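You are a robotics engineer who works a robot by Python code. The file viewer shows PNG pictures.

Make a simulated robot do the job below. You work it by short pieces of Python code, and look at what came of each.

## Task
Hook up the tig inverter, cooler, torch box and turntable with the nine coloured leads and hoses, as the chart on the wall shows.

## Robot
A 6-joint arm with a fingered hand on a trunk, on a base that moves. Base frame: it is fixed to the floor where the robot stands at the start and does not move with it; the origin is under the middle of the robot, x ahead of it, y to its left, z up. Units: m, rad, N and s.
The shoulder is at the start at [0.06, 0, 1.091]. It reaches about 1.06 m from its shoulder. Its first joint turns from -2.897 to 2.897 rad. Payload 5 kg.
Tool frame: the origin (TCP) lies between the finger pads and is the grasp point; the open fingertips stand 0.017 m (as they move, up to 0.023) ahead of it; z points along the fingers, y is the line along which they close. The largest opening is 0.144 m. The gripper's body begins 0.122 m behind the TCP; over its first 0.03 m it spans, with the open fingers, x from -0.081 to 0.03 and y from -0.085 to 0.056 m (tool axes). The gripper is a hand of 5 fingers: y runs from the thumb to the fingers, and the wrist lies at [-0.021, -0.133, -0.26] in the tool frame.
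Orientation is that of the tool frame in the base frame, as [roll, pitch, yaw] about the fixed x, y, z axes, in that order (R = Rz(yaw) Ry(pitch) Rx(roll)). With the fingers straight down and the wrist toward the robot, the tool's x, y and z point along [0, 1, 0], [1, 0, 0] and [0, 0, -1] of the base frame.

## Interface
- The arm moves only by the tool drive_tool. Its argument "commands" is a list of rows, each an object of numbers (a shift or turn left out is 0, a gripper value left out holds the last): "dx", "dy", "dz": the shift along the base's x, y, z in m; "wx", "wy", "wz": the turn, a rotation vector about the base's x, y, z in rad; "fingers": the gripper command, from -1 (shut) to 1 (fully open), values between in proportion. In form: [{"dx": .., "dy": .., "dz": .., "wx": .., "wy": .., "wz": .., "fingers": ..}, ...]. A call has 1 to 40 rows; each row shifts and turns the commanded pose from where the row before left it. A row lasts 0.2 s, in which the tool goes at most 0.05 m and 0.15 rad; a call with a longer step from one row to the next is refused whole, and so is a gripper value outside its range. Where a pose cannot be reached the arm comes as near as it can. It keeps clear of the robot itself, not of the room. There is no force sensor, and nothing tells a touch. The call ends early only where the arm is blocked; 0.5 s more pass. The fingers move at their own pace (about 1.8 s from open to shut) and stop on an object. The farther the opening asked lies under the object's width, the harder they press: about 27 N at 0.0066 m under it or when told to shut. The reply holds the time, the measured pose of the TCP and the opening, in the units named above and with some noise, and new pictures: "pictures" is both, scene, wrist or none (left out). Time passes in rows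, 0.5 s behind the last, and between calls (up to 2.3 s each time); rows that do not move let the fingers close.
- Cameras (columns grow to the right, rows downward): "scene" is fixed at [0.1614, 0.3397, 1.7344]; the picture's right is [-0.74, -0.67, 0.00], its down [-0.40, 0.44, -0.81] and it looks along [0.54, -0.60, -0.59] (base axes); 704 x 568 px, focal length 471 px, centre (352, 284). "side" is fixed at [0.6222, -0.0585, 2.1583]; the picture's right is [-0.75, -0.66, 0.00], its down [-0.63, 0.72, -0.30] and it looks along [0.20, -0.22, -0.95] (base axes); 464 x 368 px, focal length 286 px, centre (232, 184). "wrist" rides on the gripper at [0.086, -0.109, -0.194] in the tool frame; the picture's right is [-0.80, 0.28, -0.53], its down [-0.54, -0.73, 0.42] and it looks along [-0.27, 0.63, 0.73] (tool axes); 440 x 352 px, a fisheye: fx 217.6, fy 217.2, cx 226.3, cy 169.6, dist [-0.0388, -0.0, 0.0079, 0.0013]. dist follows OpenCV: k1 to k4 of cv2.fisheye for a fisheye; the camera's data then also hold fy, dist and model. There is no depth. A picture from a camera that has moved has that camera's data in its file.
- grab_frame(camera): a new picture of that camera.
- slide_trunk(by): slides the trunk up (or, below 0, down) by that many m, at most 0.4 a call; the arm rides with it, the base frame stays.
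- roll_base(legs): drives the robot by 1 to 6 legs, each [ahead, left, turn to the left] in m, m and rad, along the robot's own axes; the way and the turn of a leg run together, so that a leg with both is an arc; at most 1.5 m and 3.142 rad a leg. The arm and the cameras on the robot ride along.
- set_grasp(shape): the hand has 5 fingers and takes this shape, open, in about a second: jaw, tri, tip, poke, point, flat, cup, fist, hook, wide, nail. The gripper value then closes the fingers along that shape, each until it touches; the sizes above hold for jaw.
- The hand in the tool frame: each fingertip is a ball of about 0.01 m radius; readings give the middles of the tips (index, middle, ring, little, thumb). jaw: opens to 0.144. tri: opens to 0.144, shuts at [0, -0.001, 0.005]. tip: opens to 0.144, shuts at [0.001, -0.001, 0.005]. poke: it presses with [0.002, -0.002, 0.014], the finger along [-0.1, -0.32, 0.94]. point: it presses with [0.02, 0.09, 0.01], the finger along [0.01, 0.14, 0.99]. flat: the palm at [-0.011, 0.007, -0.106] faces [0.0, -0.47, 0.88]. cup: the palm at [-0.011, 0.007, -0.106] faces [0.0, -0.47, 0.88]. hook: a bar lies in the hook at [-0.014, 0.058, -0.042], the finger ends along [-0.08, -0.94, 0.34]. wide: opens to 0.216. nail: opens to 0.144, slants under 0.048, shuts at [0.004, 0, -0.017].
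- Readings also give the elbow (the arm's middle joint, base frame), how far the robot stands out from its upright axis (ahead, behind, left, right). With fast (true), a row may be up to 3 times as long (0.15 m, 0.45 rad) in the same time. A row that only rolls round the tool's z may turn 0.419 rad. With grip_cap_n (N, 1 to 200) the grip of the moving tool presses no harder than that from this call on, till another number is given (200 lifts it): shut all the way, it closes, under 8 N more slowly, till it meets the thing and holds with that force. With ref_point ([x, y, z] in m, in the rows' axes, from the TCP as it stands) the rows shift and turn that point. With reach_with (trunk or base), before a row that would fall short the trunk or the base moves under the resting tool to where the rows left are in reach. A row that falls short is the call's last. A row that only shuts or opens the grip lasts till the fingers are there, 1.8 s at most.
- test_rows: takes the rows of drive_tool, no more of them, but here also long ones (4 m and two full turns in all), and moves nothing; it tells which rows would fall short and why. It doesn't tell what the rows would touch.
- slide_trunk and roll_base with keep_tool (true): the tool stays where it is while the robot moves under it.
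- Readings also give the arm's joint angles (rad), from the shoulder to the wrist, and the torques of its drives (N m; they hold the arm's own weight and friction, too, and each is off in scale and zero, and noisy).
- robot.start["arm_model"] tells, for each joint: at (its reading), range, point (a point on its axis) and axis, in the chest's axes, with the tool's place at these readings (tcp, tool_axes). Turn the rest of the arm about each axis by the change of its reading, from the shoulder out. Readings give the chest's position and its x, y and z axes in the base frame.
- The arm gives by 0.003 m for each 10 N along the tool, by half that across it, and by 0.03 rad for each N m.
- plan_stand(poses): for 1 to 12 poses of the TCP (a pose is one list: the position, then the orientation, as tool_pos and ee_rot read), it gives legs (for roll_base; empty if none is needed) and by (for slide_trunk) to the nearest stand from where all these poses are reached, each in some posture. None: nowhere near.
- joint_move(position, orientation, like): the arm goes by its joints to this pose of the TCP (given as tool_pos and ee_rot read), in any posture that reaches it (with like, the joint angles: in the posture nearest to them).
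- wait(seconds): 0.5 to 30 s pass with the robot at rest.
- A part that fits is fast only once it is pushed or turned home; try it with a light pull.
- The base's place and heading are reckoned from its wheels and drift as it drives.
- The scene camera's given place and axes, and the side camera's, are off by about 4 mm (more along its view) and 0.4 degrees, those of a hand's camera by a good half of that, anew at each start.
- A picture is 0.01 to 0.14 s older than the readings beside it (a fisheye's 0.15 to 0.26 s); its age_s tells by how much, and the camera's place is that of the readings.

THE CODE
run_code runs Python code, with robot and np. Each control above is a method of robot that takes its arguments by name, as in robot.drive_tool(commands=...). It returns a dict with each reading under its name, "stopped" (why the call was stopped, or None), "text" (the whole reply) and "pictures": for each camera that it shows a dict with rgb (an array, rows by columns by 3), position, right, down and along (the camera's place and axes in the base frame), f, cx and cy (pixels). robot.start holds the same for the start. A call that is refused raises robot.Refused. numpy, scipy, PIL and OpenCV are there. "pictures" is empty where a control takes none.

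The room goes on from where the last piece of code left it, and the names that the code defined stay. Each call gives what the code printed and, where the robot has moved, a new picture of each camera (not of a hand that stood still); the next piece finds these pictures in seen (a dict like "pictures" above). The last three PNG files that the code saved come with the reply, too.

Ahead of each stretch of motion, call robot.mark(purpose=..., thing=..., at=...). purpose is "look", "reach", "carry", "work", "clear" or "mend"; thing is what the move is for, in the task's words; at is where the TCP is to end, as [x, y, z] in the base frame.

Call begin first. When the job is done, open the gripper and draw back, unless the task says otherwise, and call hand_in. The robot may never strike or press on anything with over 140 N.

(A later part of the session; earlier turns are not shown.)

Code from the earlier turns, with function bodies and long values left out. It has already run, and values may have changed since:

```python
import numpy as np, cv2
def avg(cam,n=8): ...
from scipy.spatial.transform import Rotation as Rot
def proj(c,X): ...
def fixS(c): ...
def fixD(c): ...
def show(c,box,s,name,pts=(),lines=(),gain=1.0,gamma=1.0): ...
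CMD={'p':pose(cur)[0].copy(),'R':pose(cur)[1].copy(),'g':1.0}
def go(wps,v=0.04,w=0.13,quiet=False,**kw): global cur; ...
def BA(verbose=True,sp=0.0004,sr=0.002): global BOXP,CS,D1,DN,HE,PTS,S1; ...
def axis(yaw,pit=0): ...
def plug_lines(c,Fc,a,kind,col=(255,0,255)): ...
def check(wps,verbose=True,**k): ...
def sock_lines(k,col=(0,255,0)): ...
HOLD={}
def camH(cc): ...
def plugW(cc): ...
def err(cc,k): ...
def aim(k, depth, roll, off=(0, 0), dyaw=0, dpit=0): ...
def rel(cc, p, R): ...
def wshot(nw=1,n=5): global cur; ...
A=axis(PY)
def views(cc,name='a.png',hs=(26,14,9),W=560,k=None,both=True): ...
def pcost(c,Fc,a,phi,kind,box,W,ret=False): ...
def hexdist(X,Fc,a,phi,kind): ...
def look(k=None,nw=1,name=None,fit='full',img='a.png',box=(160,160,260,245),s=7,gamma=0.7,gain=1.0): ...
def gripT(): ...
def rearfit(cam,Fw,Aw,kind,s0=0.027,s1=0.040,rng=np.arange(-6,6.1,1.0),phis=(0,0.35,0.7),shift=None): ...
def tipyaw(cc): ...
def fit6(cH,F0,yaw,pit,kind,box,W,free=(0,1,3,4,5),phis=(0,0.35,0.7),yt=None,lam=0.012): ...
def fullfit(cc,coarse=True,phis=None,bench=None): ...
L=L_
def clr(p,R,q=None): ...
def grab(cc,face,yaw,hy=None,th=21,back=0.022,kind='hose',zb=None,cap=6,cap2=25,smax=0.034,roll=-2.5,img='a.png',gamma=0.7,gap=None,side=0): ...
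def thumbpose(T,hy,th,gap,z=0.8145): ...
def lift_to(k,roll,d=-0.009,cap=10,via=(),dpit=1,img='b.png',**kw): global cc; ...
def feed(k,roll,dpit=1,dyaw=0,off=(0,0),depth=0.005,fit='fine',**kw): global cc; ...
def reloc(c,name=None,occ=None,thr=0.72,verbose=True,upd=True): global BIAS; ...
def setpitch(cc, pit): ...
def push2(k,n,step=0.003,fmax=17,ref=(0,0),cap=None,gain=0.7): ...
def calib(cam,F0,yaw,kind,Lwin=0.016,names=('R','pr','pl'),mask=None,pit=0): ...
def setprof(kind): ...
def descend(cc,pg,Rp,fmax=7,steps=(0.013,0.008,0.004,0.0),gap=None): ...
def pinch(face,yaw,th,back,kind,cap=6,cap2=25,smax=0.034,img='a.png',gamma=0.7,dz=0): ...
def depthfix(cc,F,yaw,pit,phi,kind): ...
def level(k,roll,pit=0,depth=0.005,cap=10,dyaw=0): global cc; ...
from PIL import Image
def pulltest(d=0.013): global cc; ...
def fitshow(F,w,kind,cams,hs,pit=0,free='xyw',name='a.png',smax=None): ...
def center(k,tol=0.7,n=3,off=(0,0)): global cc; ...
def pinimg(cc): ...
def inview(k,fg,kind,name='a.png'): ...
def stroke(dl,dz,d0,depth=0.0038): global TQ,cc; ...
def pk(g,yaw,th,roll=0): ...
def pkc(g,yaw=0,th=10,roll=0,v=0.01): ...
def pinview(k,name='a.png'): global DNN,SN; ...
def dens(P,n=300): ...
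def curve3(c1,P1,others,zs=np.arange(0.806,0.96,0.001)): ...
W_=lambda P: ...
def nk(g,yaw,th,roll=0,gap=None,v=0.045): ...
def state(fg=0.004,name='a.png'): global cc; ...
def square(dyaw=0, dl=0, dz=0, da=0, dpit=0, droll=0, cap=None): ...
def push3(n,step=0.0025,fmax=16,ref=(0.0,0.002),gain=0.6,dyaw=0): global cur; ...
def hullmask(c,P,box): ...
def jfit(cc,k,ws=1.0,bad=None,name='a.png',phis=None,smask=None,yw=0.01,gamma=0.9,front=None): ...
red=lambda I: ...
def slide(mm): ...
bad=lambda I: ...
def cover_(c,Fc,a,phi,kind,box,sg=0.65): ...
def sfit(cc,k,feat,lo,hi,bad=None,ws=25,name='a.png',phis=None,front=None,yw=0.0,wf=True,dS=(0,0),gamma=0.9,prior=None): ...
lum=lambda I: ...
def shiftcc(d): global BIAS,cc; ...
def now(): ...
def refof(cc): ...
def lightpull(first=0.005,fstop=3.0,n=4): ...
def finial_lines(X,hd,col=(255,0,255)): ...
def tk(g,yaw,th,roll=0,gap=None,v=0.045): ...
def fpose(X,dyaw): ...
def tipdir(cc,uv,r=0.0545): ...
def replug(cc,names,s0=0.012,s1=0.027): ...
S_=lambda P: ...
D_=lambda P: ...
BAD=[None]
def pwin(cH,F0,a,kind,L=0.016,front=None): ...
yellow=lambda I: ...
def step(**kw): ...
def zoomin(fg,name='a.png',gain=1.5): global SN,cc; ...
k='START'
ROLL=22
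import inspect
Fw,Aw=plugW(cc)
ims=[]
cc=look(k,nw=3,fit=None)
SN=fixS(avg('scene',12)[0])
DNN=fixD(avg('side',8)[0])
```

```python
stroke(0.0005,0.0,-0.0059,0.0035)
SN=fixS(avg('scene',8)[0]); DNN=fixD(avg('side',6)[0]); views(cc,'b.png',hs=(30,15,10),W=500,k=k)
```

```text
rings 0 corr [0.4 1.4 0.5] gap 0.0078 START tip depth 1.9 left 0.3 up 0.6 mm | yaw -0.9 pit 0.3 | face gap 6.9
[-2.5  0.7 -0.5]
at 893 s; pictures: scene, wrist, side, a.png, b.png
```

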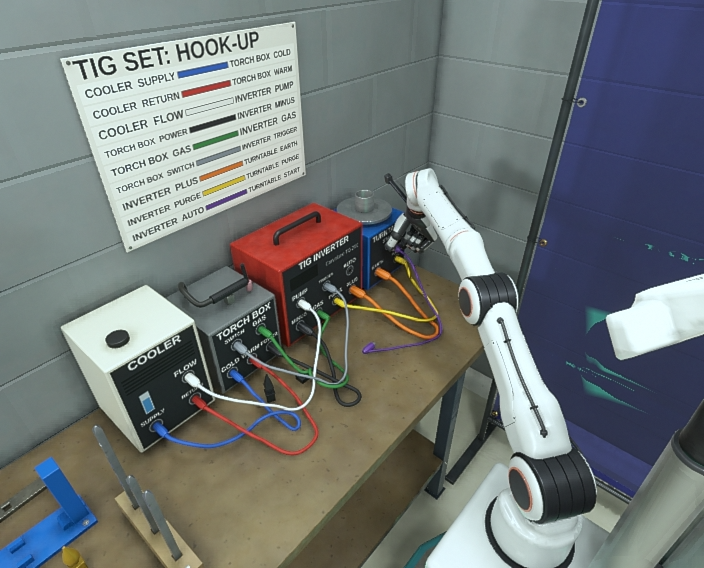

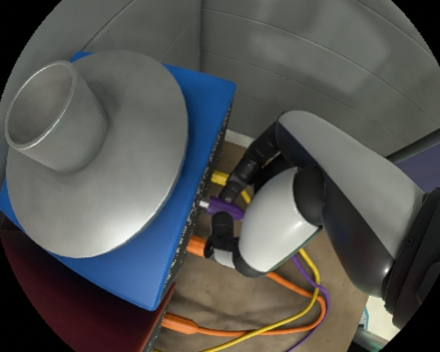

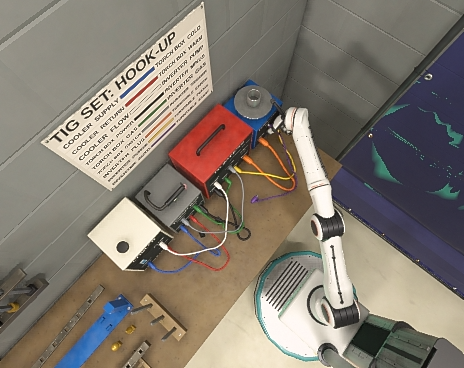

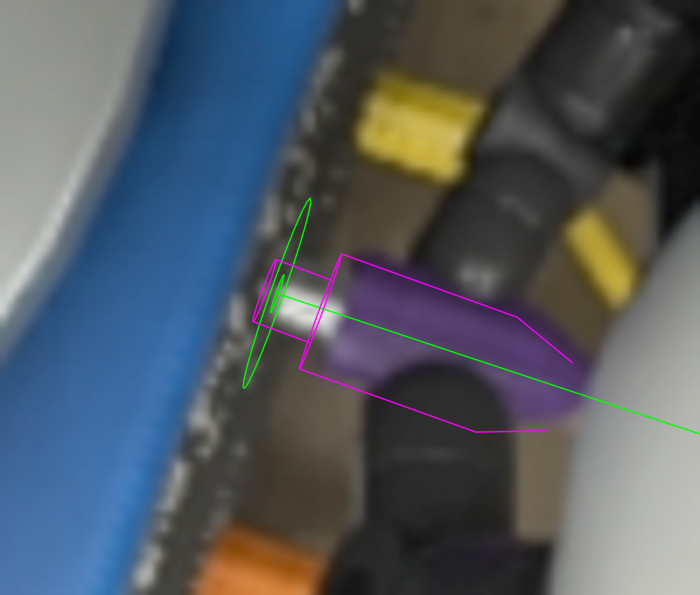

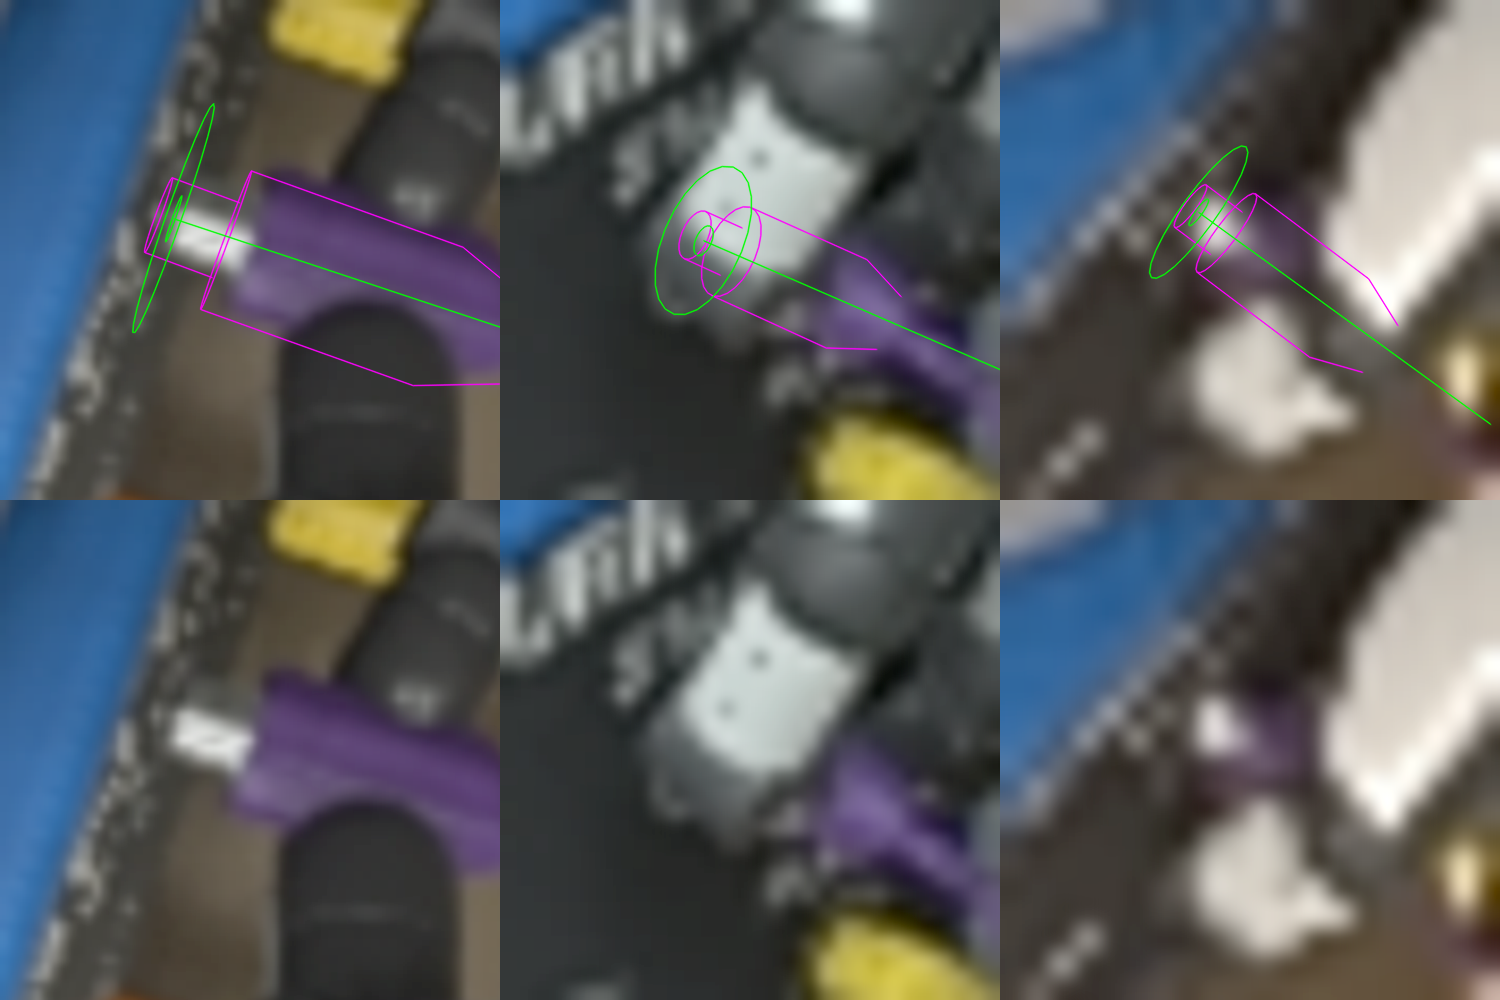

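```python
H_START0=dict(HOLD)
cc=reloc(wshot(3,10),verbose=False,upd=False); SN=fixS(avg('scene',16)[0]); DNN=fixD(avg('side',10)[0])
print(cc['tips'][[0,1,4]], cc['gap'])
HOLD['F']=HOLD['F']-axis(HOLD['yaw'],HOLD['pit'])*0.003
fullfit(cc); err(cc,k); replug(cc,['EARTH','TPURGE'])
v=cc['position']-PTS[k]; print('cam rel', v@A, v@L, v[2])
views(cc,'a.png',hs=(30,15,10),W=500,k=k)
```

```text
[[ 0.0031  0.0118 -0.0146]
 [-0.0116 -0.0035 -0.0836]
 [ 0.0029 -0.018  -0.0191]] 0.0077
fit 3.37 F [14.6  2.6 18.2] yaw 4.5 (tips 3.9) pit 6.9 phi 43 contact [6.4 6.4] back 18.7 sink 0.7
START tip depth -0.5 left -0.4 up 3.3 mm | yaw 0.7 pit 5.0 | face gap 9.3
EARTH -0.6 (10.0) | TPURGE 0.5 (10.9) | 
cam rel -0.01437254348333205 0.025136336384986795 0.22348414244873005
at 894 s; pictures: scene, wrist, side, a.png
```

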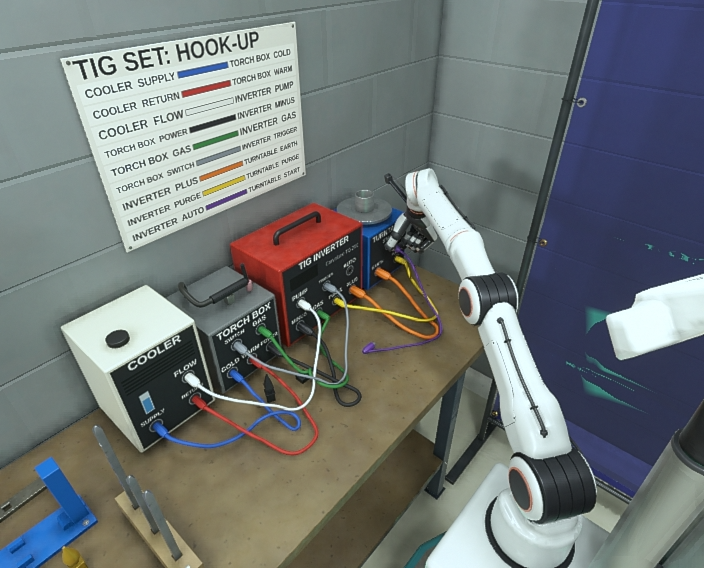

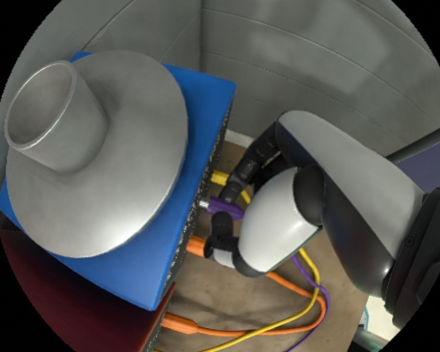

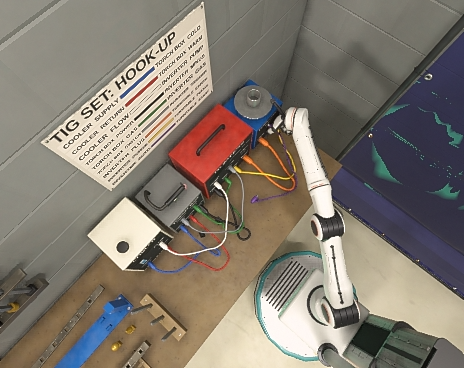

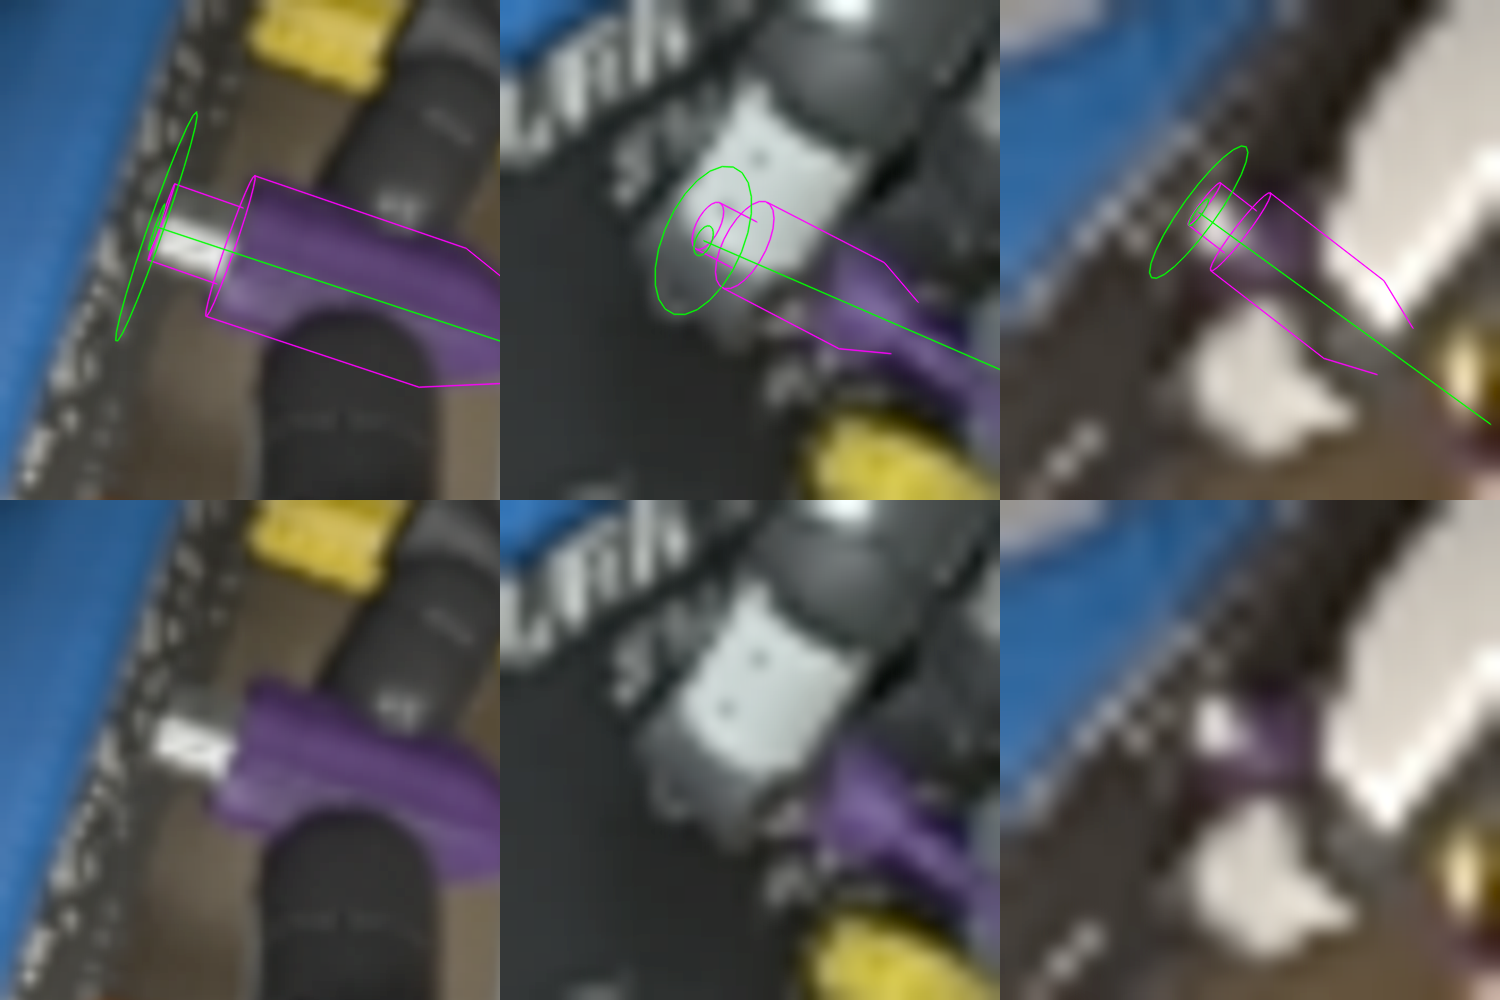

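```python
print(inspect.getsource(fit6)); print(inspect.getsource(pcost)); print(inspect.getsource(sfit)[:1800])
cH=camH(cc); F,w,p=HOLD['F'],HOLD['yaw'],HOLD['pit']
box,W=pwin(cH,F,axis(w,p),'signal')
for pp in (-8,-4,0,3,6,9,12,16):
    r=fit6(cH,F,w,pp,'signal',box,W,free=(0,1,3,5),phis=(HOLD['phi'],))[0]
    print(pp,'%.3f'%r[0],(r[1]*1e3).round(1),round(r[2],1),round(np.degrees(r[4])))
```

```text
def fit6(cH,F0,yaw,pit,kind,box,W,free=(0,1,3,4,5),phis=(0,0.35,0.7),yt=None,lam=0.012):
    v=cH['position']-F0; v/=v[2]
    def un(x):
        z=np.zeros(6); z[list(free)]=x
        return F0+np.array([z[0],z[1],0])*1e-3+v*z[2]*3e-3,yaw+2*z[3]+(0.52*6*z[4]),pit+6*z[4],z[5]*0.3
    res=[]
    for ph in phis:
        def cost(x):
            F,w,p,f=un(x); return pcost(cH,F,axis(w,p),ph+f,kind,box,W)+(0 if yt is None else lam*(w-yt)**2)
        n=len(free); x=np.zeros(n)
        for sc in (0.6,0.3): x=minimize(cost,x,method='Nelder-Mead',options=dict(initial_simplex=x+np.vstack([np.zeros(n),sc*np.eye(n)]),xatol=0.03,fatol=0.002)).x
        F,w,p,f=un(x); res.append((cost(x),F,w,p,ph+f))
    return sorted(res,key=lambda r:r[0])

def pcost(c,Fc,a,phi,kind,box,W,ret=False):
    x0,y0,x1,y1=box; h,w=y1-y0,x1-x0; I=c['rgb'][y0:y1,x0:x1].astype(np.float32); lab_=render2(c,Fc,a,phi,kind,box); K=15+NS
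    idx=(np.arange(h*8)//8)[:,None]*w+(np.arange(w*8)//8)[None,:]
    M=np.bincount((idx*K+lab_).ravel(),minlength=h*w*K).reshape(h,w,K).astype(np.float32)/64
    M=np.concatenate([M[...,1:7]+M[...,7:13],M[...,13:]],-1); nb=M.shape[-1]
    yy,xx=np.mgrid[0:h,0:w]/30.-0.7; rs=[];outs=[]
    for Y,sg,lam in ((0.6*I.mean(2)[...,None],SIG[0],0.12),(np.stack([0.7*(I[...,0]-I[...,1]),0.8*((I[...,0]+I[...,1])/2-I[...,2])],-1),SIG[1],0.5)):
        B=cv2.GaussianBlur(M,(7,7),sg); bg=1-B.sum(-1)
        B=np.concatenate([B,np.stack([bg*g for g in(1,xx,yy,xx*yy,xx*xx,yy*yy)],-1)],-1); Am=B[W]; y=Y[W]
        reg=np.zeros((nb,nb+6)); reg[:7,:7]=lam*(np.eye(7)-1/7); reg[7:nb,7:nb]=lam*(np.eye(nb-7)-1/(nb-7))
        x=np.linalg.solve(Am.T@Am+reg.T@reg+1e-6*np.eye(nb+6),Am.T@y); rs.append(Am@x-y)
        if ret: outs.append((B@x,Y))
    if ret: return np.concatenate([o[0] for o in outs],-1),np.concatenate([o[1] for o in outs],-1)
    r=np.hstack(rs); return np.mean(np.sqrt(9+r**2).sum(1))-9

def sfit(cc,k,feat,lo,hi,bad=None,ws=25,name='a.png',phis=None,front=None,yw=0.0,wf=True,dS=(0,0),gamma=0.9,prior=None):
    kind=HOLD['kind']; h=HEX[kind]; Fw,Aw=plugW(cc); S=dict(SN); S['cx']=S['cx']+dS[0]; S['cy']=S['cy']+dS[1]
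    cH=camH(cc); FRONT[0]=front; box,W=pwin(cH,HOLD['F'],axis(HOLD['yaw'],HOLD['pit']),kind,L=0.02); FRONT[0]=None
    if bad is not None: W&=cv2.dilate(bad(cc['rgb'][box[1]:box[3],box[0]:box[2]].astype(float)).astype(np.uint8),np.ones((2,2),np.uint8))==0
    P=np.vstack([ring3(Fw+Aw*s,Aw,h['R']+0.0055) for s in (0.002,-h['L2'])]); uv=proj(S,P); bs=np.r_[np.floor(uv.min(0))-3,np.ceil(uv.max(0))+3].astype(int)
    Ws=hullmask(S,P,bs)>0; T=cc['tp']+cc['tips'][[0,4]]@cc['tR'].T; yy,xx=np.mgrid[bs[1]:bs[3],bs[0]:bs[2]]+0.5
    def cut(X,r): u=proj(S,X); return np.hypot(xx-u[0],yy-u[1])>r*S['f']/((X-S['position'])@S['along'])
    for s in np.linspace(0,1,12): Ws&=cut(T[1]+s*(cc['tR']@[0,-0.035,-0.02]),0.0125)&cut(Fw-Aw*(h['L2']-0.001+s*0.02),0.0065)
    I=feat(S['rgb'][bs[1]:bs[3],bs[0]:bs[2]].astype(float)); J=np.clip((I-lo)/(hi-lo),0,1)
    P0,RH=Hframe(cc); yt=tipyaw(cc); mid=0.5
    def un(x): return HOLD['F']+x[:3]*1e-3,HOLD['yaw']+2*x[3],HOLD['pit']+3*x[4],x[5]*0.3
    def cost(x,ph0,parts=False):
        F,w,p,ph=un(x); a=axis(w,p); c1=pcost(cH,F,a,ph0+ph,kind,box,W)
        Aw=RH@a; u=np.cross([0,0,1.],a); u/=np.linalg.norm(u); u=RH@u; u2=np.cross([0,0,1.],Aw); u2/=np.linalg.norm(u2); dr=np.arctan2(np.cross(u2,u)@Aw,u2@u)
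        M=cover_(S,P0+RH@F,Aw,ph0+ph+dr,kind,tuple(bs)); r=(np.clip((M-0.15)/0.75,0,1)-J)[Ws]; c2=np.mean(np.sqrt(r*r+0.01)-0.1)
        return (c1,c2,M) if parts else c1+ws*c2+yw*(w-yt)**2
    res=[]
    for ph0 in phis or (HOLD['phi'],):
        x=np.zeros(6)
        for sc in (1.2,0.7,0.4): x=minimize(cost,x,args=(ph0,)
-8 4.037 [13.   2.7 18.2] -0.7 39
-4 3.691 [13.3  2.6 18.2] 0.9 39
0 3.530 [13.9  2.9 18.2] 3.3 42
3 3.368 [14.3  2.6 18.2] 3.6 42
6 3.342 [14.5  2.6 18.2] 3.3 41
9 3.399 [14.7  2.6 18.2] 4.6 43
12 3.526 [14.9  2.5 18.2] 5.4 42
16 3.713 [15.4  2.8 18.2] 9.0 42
at 894 s; pictures: none, as the robot has not moved
```

```python
H_A=dict(HOLD)
feat=lambda I:(I[...,2]-I[...,1])
sfit(cc,k,feat,6,45,bad=BAD[0],ws=25,name='a.png')
```

```text
sfit 3.37 0.025 F [14.7  2.6 18.1] yaw 4.9 (tips 3.9) pit 7.7 phi 42 back 18.7 sink 1.0 I [-3.  1. 16. 44.]
START tip depth -0.5 left -0.4 up 3.4 mm | yaw 0.8 pit 5.9 | face gap 9.3
at 894 s; pictures: a.png
```

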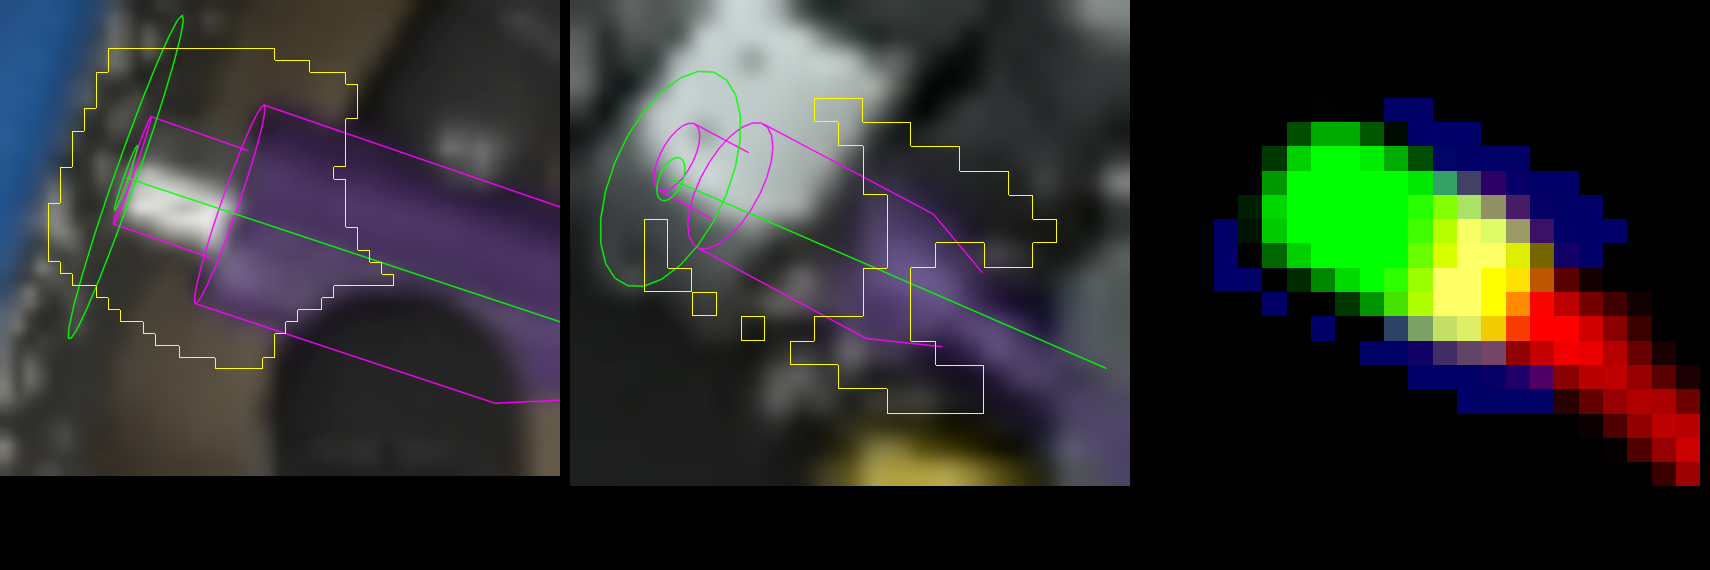

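```python
robot.mark(purpose='mend',thing='purple plug into START',at=(CMD['p']-A*0.003).tolist())
step(da=-0.0035,dz=-0.0012,dpit=-3.5)
cc=reloc(wshot(3,10),verbose=False,upd=False); SN=fixS(avg('scene',16)[0]); DNN=fixD(avg('side',10)[0])
print(cc['tips'][[0,4]], cc['gap']); err(cc,k)
fullfit(cc); err(cc,k); replug(cc,['EARTH','TPURGE'])
sfit(cc,k,feat,6,45,bad=BAD[0],ws=25,name='b.png')
views(cc,'a.png',hs=(30,15,10),W=500,k=k)
```

```text
[ 3.4 -1.6 -1.3] tips depth [-28.6 -27.4] mid l,z [1.2 1.7] toolx [0.0049 0.0052] gap 0.0069
[[ 0.0049  0.0127 -0.0155]
 [ 0.0052 -0.0194 -0.0178]] 0.0069
START tip depth -2.8 left 0.4 up -0.9 mm | yaw 1.1 pit 2.5 | face gap 11.6
fit 4.68 F [16.9  2.5 21.4] yaw 2.4 (tips 1.2) pit 17.5 phi 41 contact [7.4 7.3] back 19.4 sink 1.7
START tip depth -0.4 left -1.9 up 3.1 mm | yaw -4.9 pit 10.6 | face gap 9.0
EARTH -0.1 (10.6) | TPURGE 0.5 (13.5) | 
sfit 4.74 0.036 F [16.9  2.5 21.7] yaw 3.8 (tips 1.2) pit 17.1 phi 40 back 19.4 sink 1.2 I [-5. -1. 16. 42.]
START tip depth -0.4 left -1.8 up 3.4 mm | yaw -3.5 pit 10.7 | face gap 9.1
at 897 s; pictures: scene, wrist, side, b.png, a.png
```

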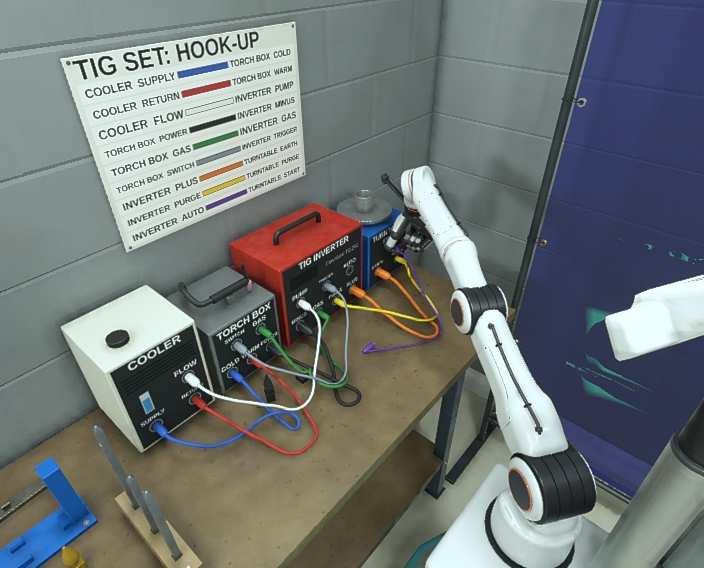

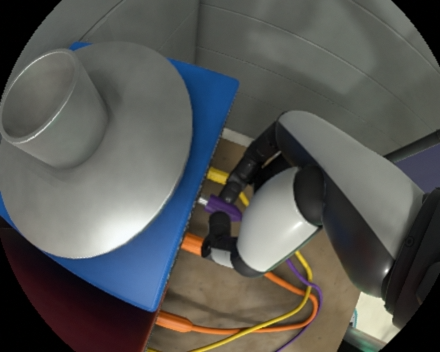

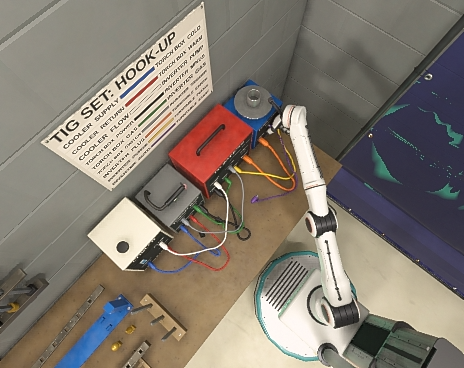

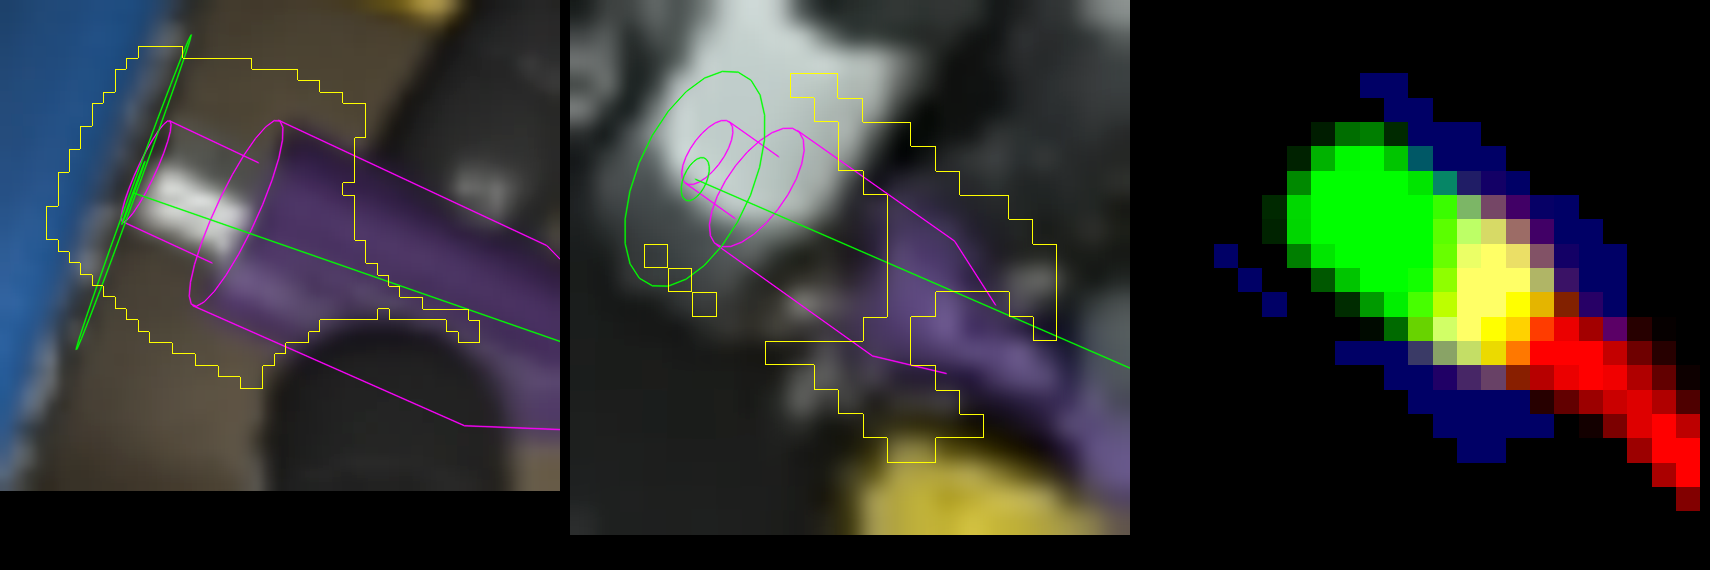

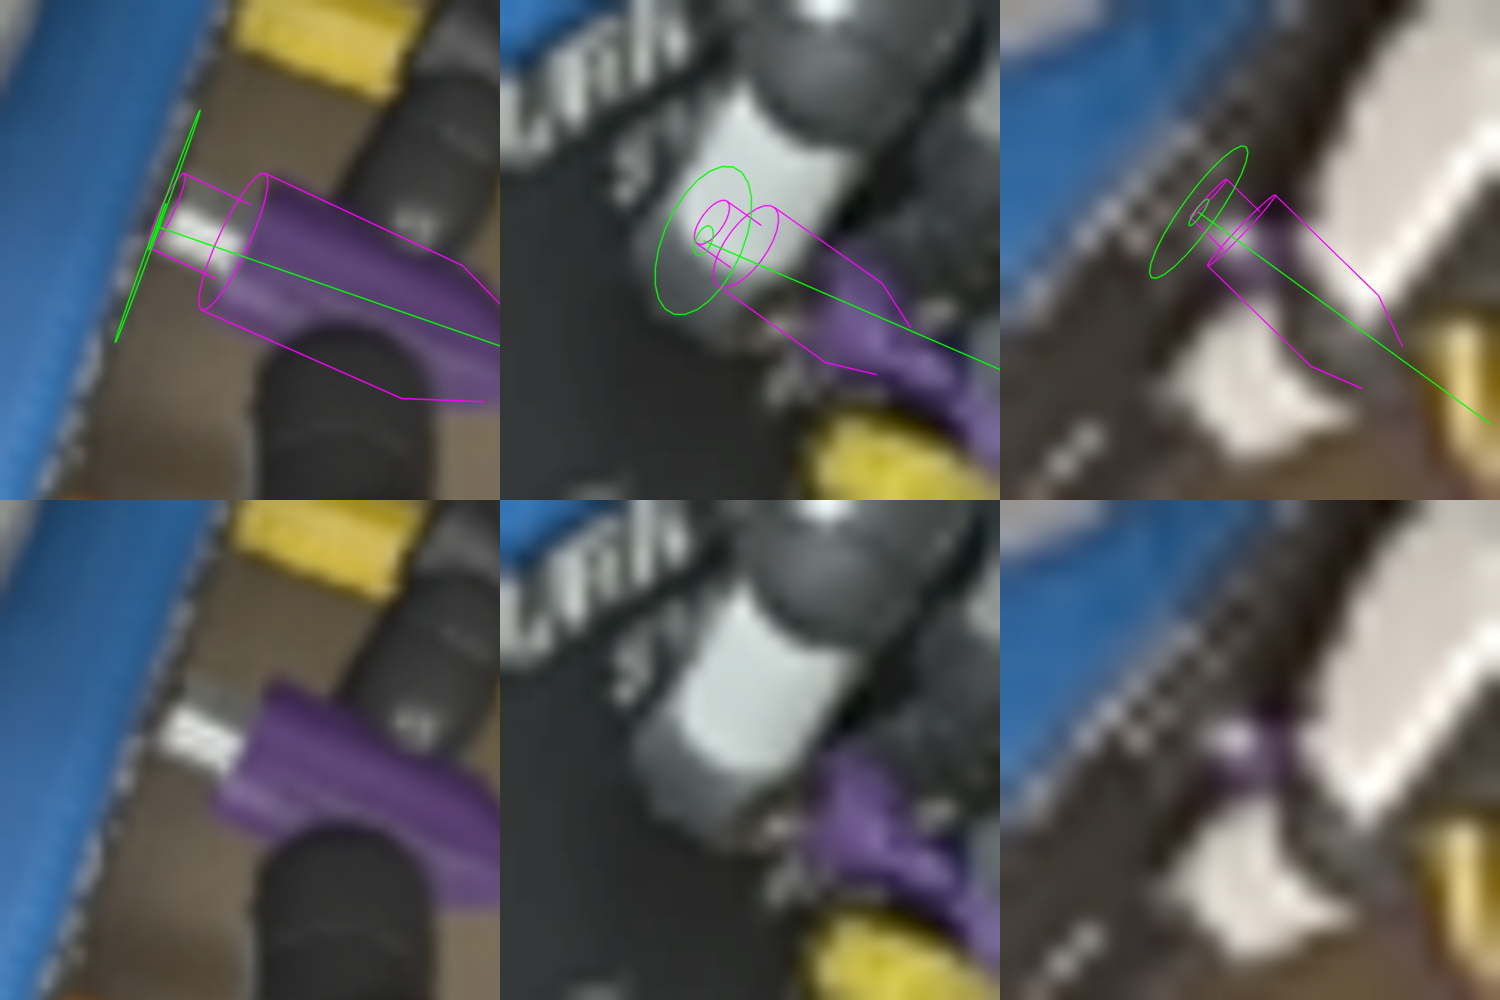

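```python
cH=camH(cc); F,w,p=HOLD['F'],HOLD['yaw'],HOLD['pit']
box,W=pwin(cH,F,axis(w,p),'signal'); ims=[]
for pp in (0,5,9,13,17,21):
    best=None
    for dF in (0,-0.0015):
        r=fit6(cH,F+np.array([dF,0,0]),w,pp,'signal',box,W,free=(0,1,3,5),phis=(HOLD['phi'],HOLD['phi']+0.4))[0]
        if best is None or r[0]<best[0]: best=r
    r=best; print(pp,'%.3f'%r[0],(r[1]*1e3).round(1),round(r[2],1),round(np.degrees(r[4])))
    M,Y=pcost(cH,r[1],axis(r[2],r[3]),r[4],'signal',box,W,ret=True)
    if not ims: ims.append(Y[...,0]*W)
    ims.append(M[...,0]*W)
im=np.hstack(ims); im=np.uint8(np.clip(im/100,0,1)**0.6*255); Image.fromarray(cv2.resize(im,None,fx=7,fy=7,interpolation=cv2.INTER_CUBIC)).save('a.png')
for dp in (5,3,0):
    path=[(CMD['p']-A*0.004,CMD['R'],-1,0.003),rel(cc,*aim(k,-0.005,ROLL,(0,0),0,dp))+(-1,0.003)]
    print(dp,check(path))
```

```text
0 5.571 [14.9  2.6 21.7] -5.8 40
5 5.303 [15.7  2.6 21.7] -3.1 102
9 4.968 [16.1  2.5 21.7] -2.1 102
13 4.759 [16.5  2.5 21.7] 0.6 40
17 4.655 [16.8  2.6 21.7] 1.5 41
21 4.682 [17.1  2.5 21.7] 4.2 40
rows 3 ikerr 0.0119 jump 0.22 marg 0.17 qend [ 0.6   1.13  0.21 -0.72  1.8   0.52] clear {'knuckle-tt': 28, 'thumb-tt': 29}
5 False
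rows 4 ikerr 0.0179 jump 0.22 marg 0.17 qend [ 0.59  1.13  0.21 -0.75  1.82  0.51] clear {'knuckle-tt': 25, 'thumb-tt': 26}
3 False
rows 4 ikerr 0.0268 jump 0.22 marg 0.17 qend [ 0.58  1.13  0.21 -0.8   1.85  0.49] clear {'knuckle-tt': 22, 'thumb-tt': 22, 'thumb-plate': 29}
0 False
at 897 s; pictures: none, as the robot has not moved
```

```python
Fw,Aw=plugW(cc); pw=np.degrees(np.arcsin(Aw[2])); print(pw)
path=[(CMD['p']-A*0.0035,CMD['R'],-1,0.003),rel(cc,*aim(k,-0.0045,ROLL,(0.0,0.0),-1,pw-0.5))+(-1,0.003)]
ok=check(path); print(ok, (path[1][0]-CMD['p'])*1e3, np.degrees(Rot.from_matrix(path[1][1]@CMD['R'].T).as_rotvec()))
if ok:
    robot.mark(purpose='mend',thing='purple plug into START',at=path[-1][0].tolist())
    go(path,w=0.05)
    cc=reloc(wshot(3,10),verbose=False,upd=False); SN=fixS(avg('scene',16)[0]); DNN=fixD(avg('side',10)[0])
    print(cc['tips'][[0,4]], cc['gap']); err(cc,k)
    fullfit(cc); err(cc,k); replug(cc,['EARTH','TPURGE'])
    sfit(cc,k,feat,6,45,bad=BAD[0],ws=25,name='b.png')
    views(cc,'a.png',hs=(30,15,10),W=500,k=k)
```

```text
10.734636963708528
rows 4 ikerr 0.0000 jump 0.07 marg 0.35 qend [ 0.61  1.01  0.44 -0.58  1.59  0.64] clear {}
True [-4.5024  0.3066 -3.2318] [-0.6622  0.5147  2.3961]
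t898.9 tcp [ 0.9174 -0.6843  0.9165] err mm [ 2.6  1.7 -0.9] rot [ 0.3 -0.  -0.2] gap 0.0072 q [ 0.61  1.03  0.4  -0.59  1.62  0.64]
[[ 0.0044  0.0131 -0.015 ]
 [ 0.0059 -0.0178 -0.0179]] 0.0072
START tip depth -4.4 left 0.3 up 0.8 mm | yaw -1.2 pit 10.2 | face gap 13.0
fit 1.53 F [16.5  0.9 18.7] yaw 0.3 (tips -0.4) pit 13.7 phi 42 contact [6.8 6.8] back 18.3 sink 2.8
START tip depth -5.0 left -0.3 up -3.1 mm | yaw -3.1 pit 5.8 | face gap 13.8
EARTH -0.5 (11.7) | TPURGE 0.3 (13.8) | 
sfit 1.59 0.039 F [16.3  1.3 19.6] yaw 0.4 (tips -0.4) pit 12.2 phi 40 back 18.4 sink 1.4 I [-33.  -3.  16.  35.]
START tip depth -5.1 left -0.2 up -2.3 mm | yaw -2.5 pit 4.4 | face gap 13.9
at 900 s; pictures: scene, wrist, side, b.png, a.png
```

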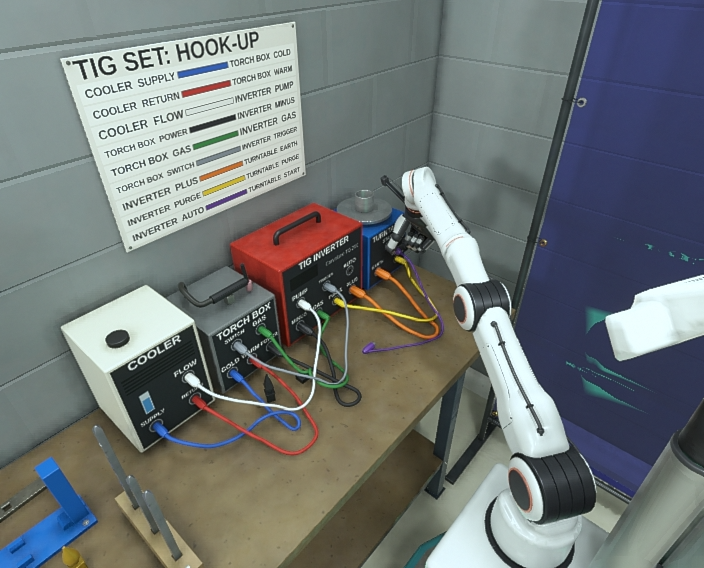

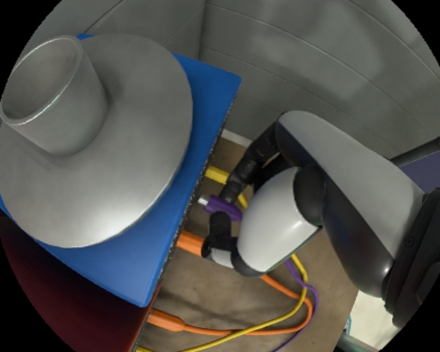

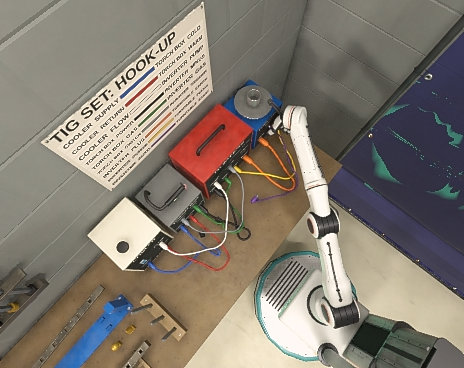

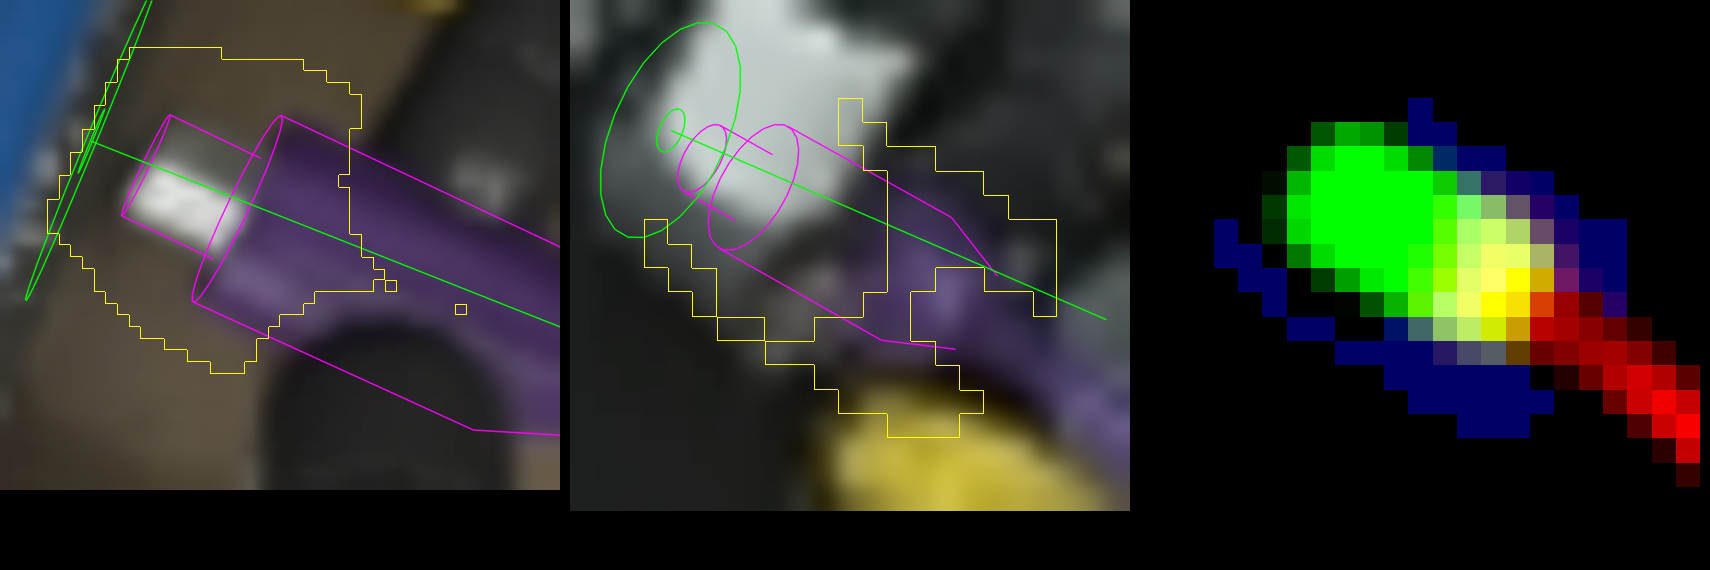

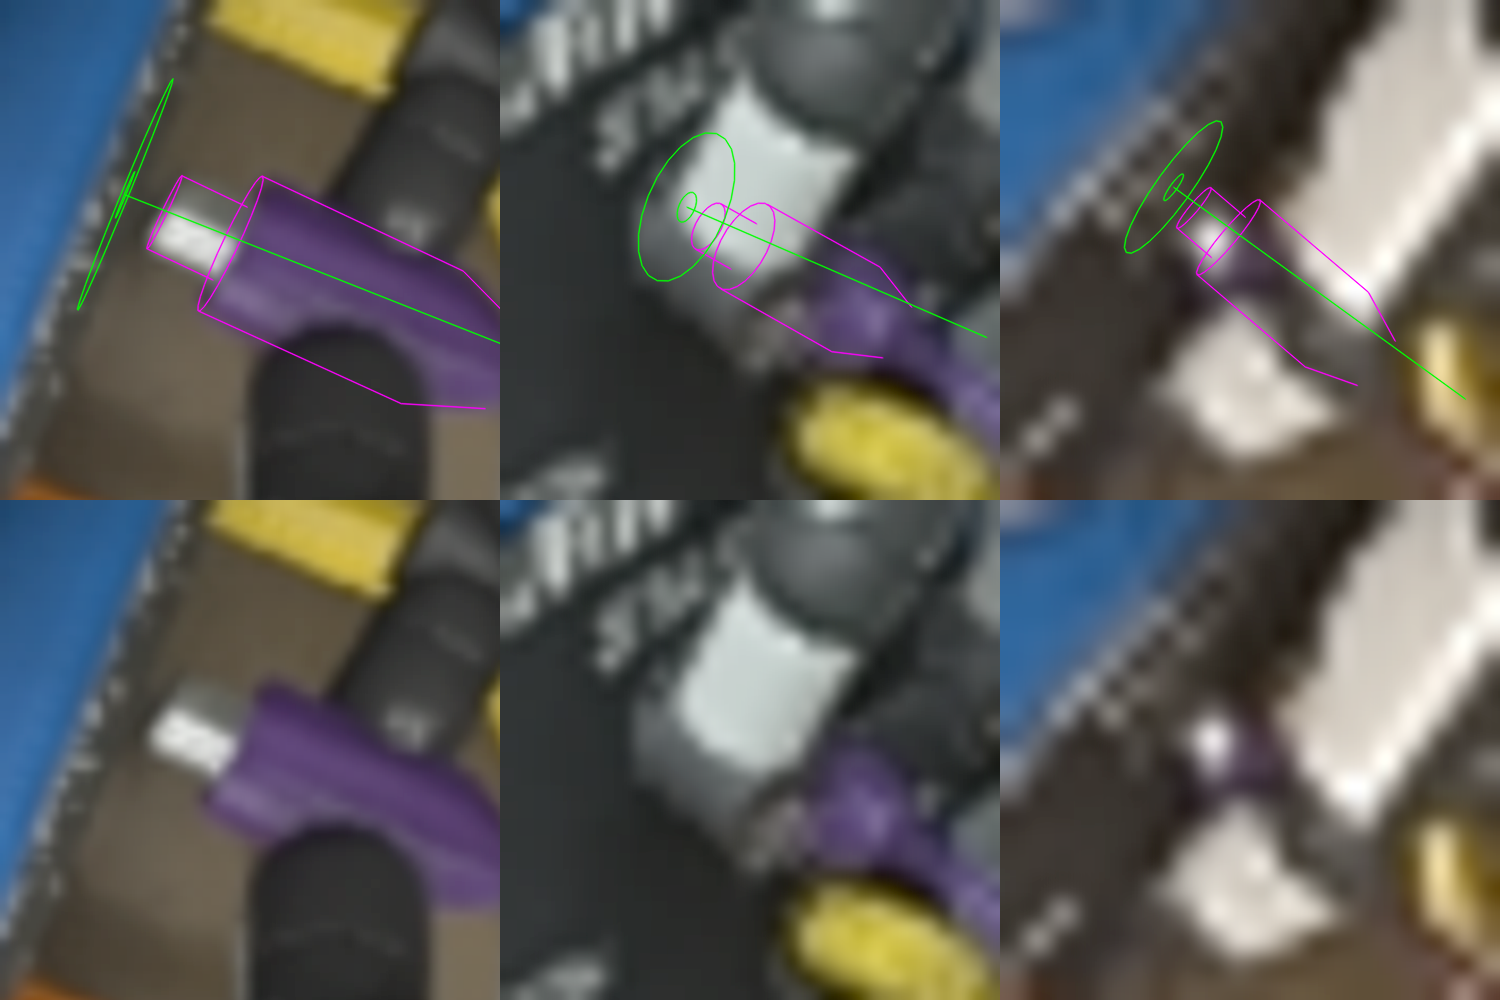

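```python
robot.mark(purpose='mend',thing='purple plug into START',at=(CMD['p']+[0,0,0.0025]).tolist())
square(dz=0.0023,da=0.001,dyaw=0.8,dl=-0.0002); now()
cc=reloc(wshot(3,10),verbose=False,upd=False); SN=fixS(avg('scene',16)[0]); DNN=fixD(avg('side',10)[0])
print(cc['tips'][[0,4]], cc['gap']); err(cc,k)
fullfit(cc); err(cc,k); replug(cc,['EARTH','TPURGE'])
sfit(cc,k,feat,6,45,bad=BAD[0],ws=25,name='b.png')
views(cc,'a.png',hs=(30,15,10),W=500,k=k)
```

```text
START tip depth -3.2 left -0.5 up -0.3 mm | yaw -1.7 pit 4.5 | face gap 12.0
[[ 0.0038  0.012  -0.0151]
 [ 0.0035 -0.0181 -0.0175]] 0.007
START tip depth -3.8 left -0.2 up 0.8 mm | yaw -1.7 pit 4.4 | face gap 12.5
fit 1.94 F [16.   2.3 19.1] yaw 2.7 (tips 2.4) pit 12.8 phi 41 contact [6.4 6.4] back 19.3 sink 1.6
START tip depth -4.2 left 1.2 up 1.0 mm | yaw 0.3 pit 5.9 | face gap 12.9
EARTH 0.0 (11.7) | TPURGE 0.9 (13.8) | 
sfit 2.00 0.031 F [16.   2.2 19.2] yaw 2.3 (tips 2.4) pit 14.1 phi 37 back 19.3 sink 1.9 I [-6.  0. 12. 33.]
START tip depth -4.2 left 0.9 up 1.2 mm | yaw -0.6 pit 6.9 | face gap 12.9
at 904 s; pictures: scene, wrist, side, b.png, a.png
```

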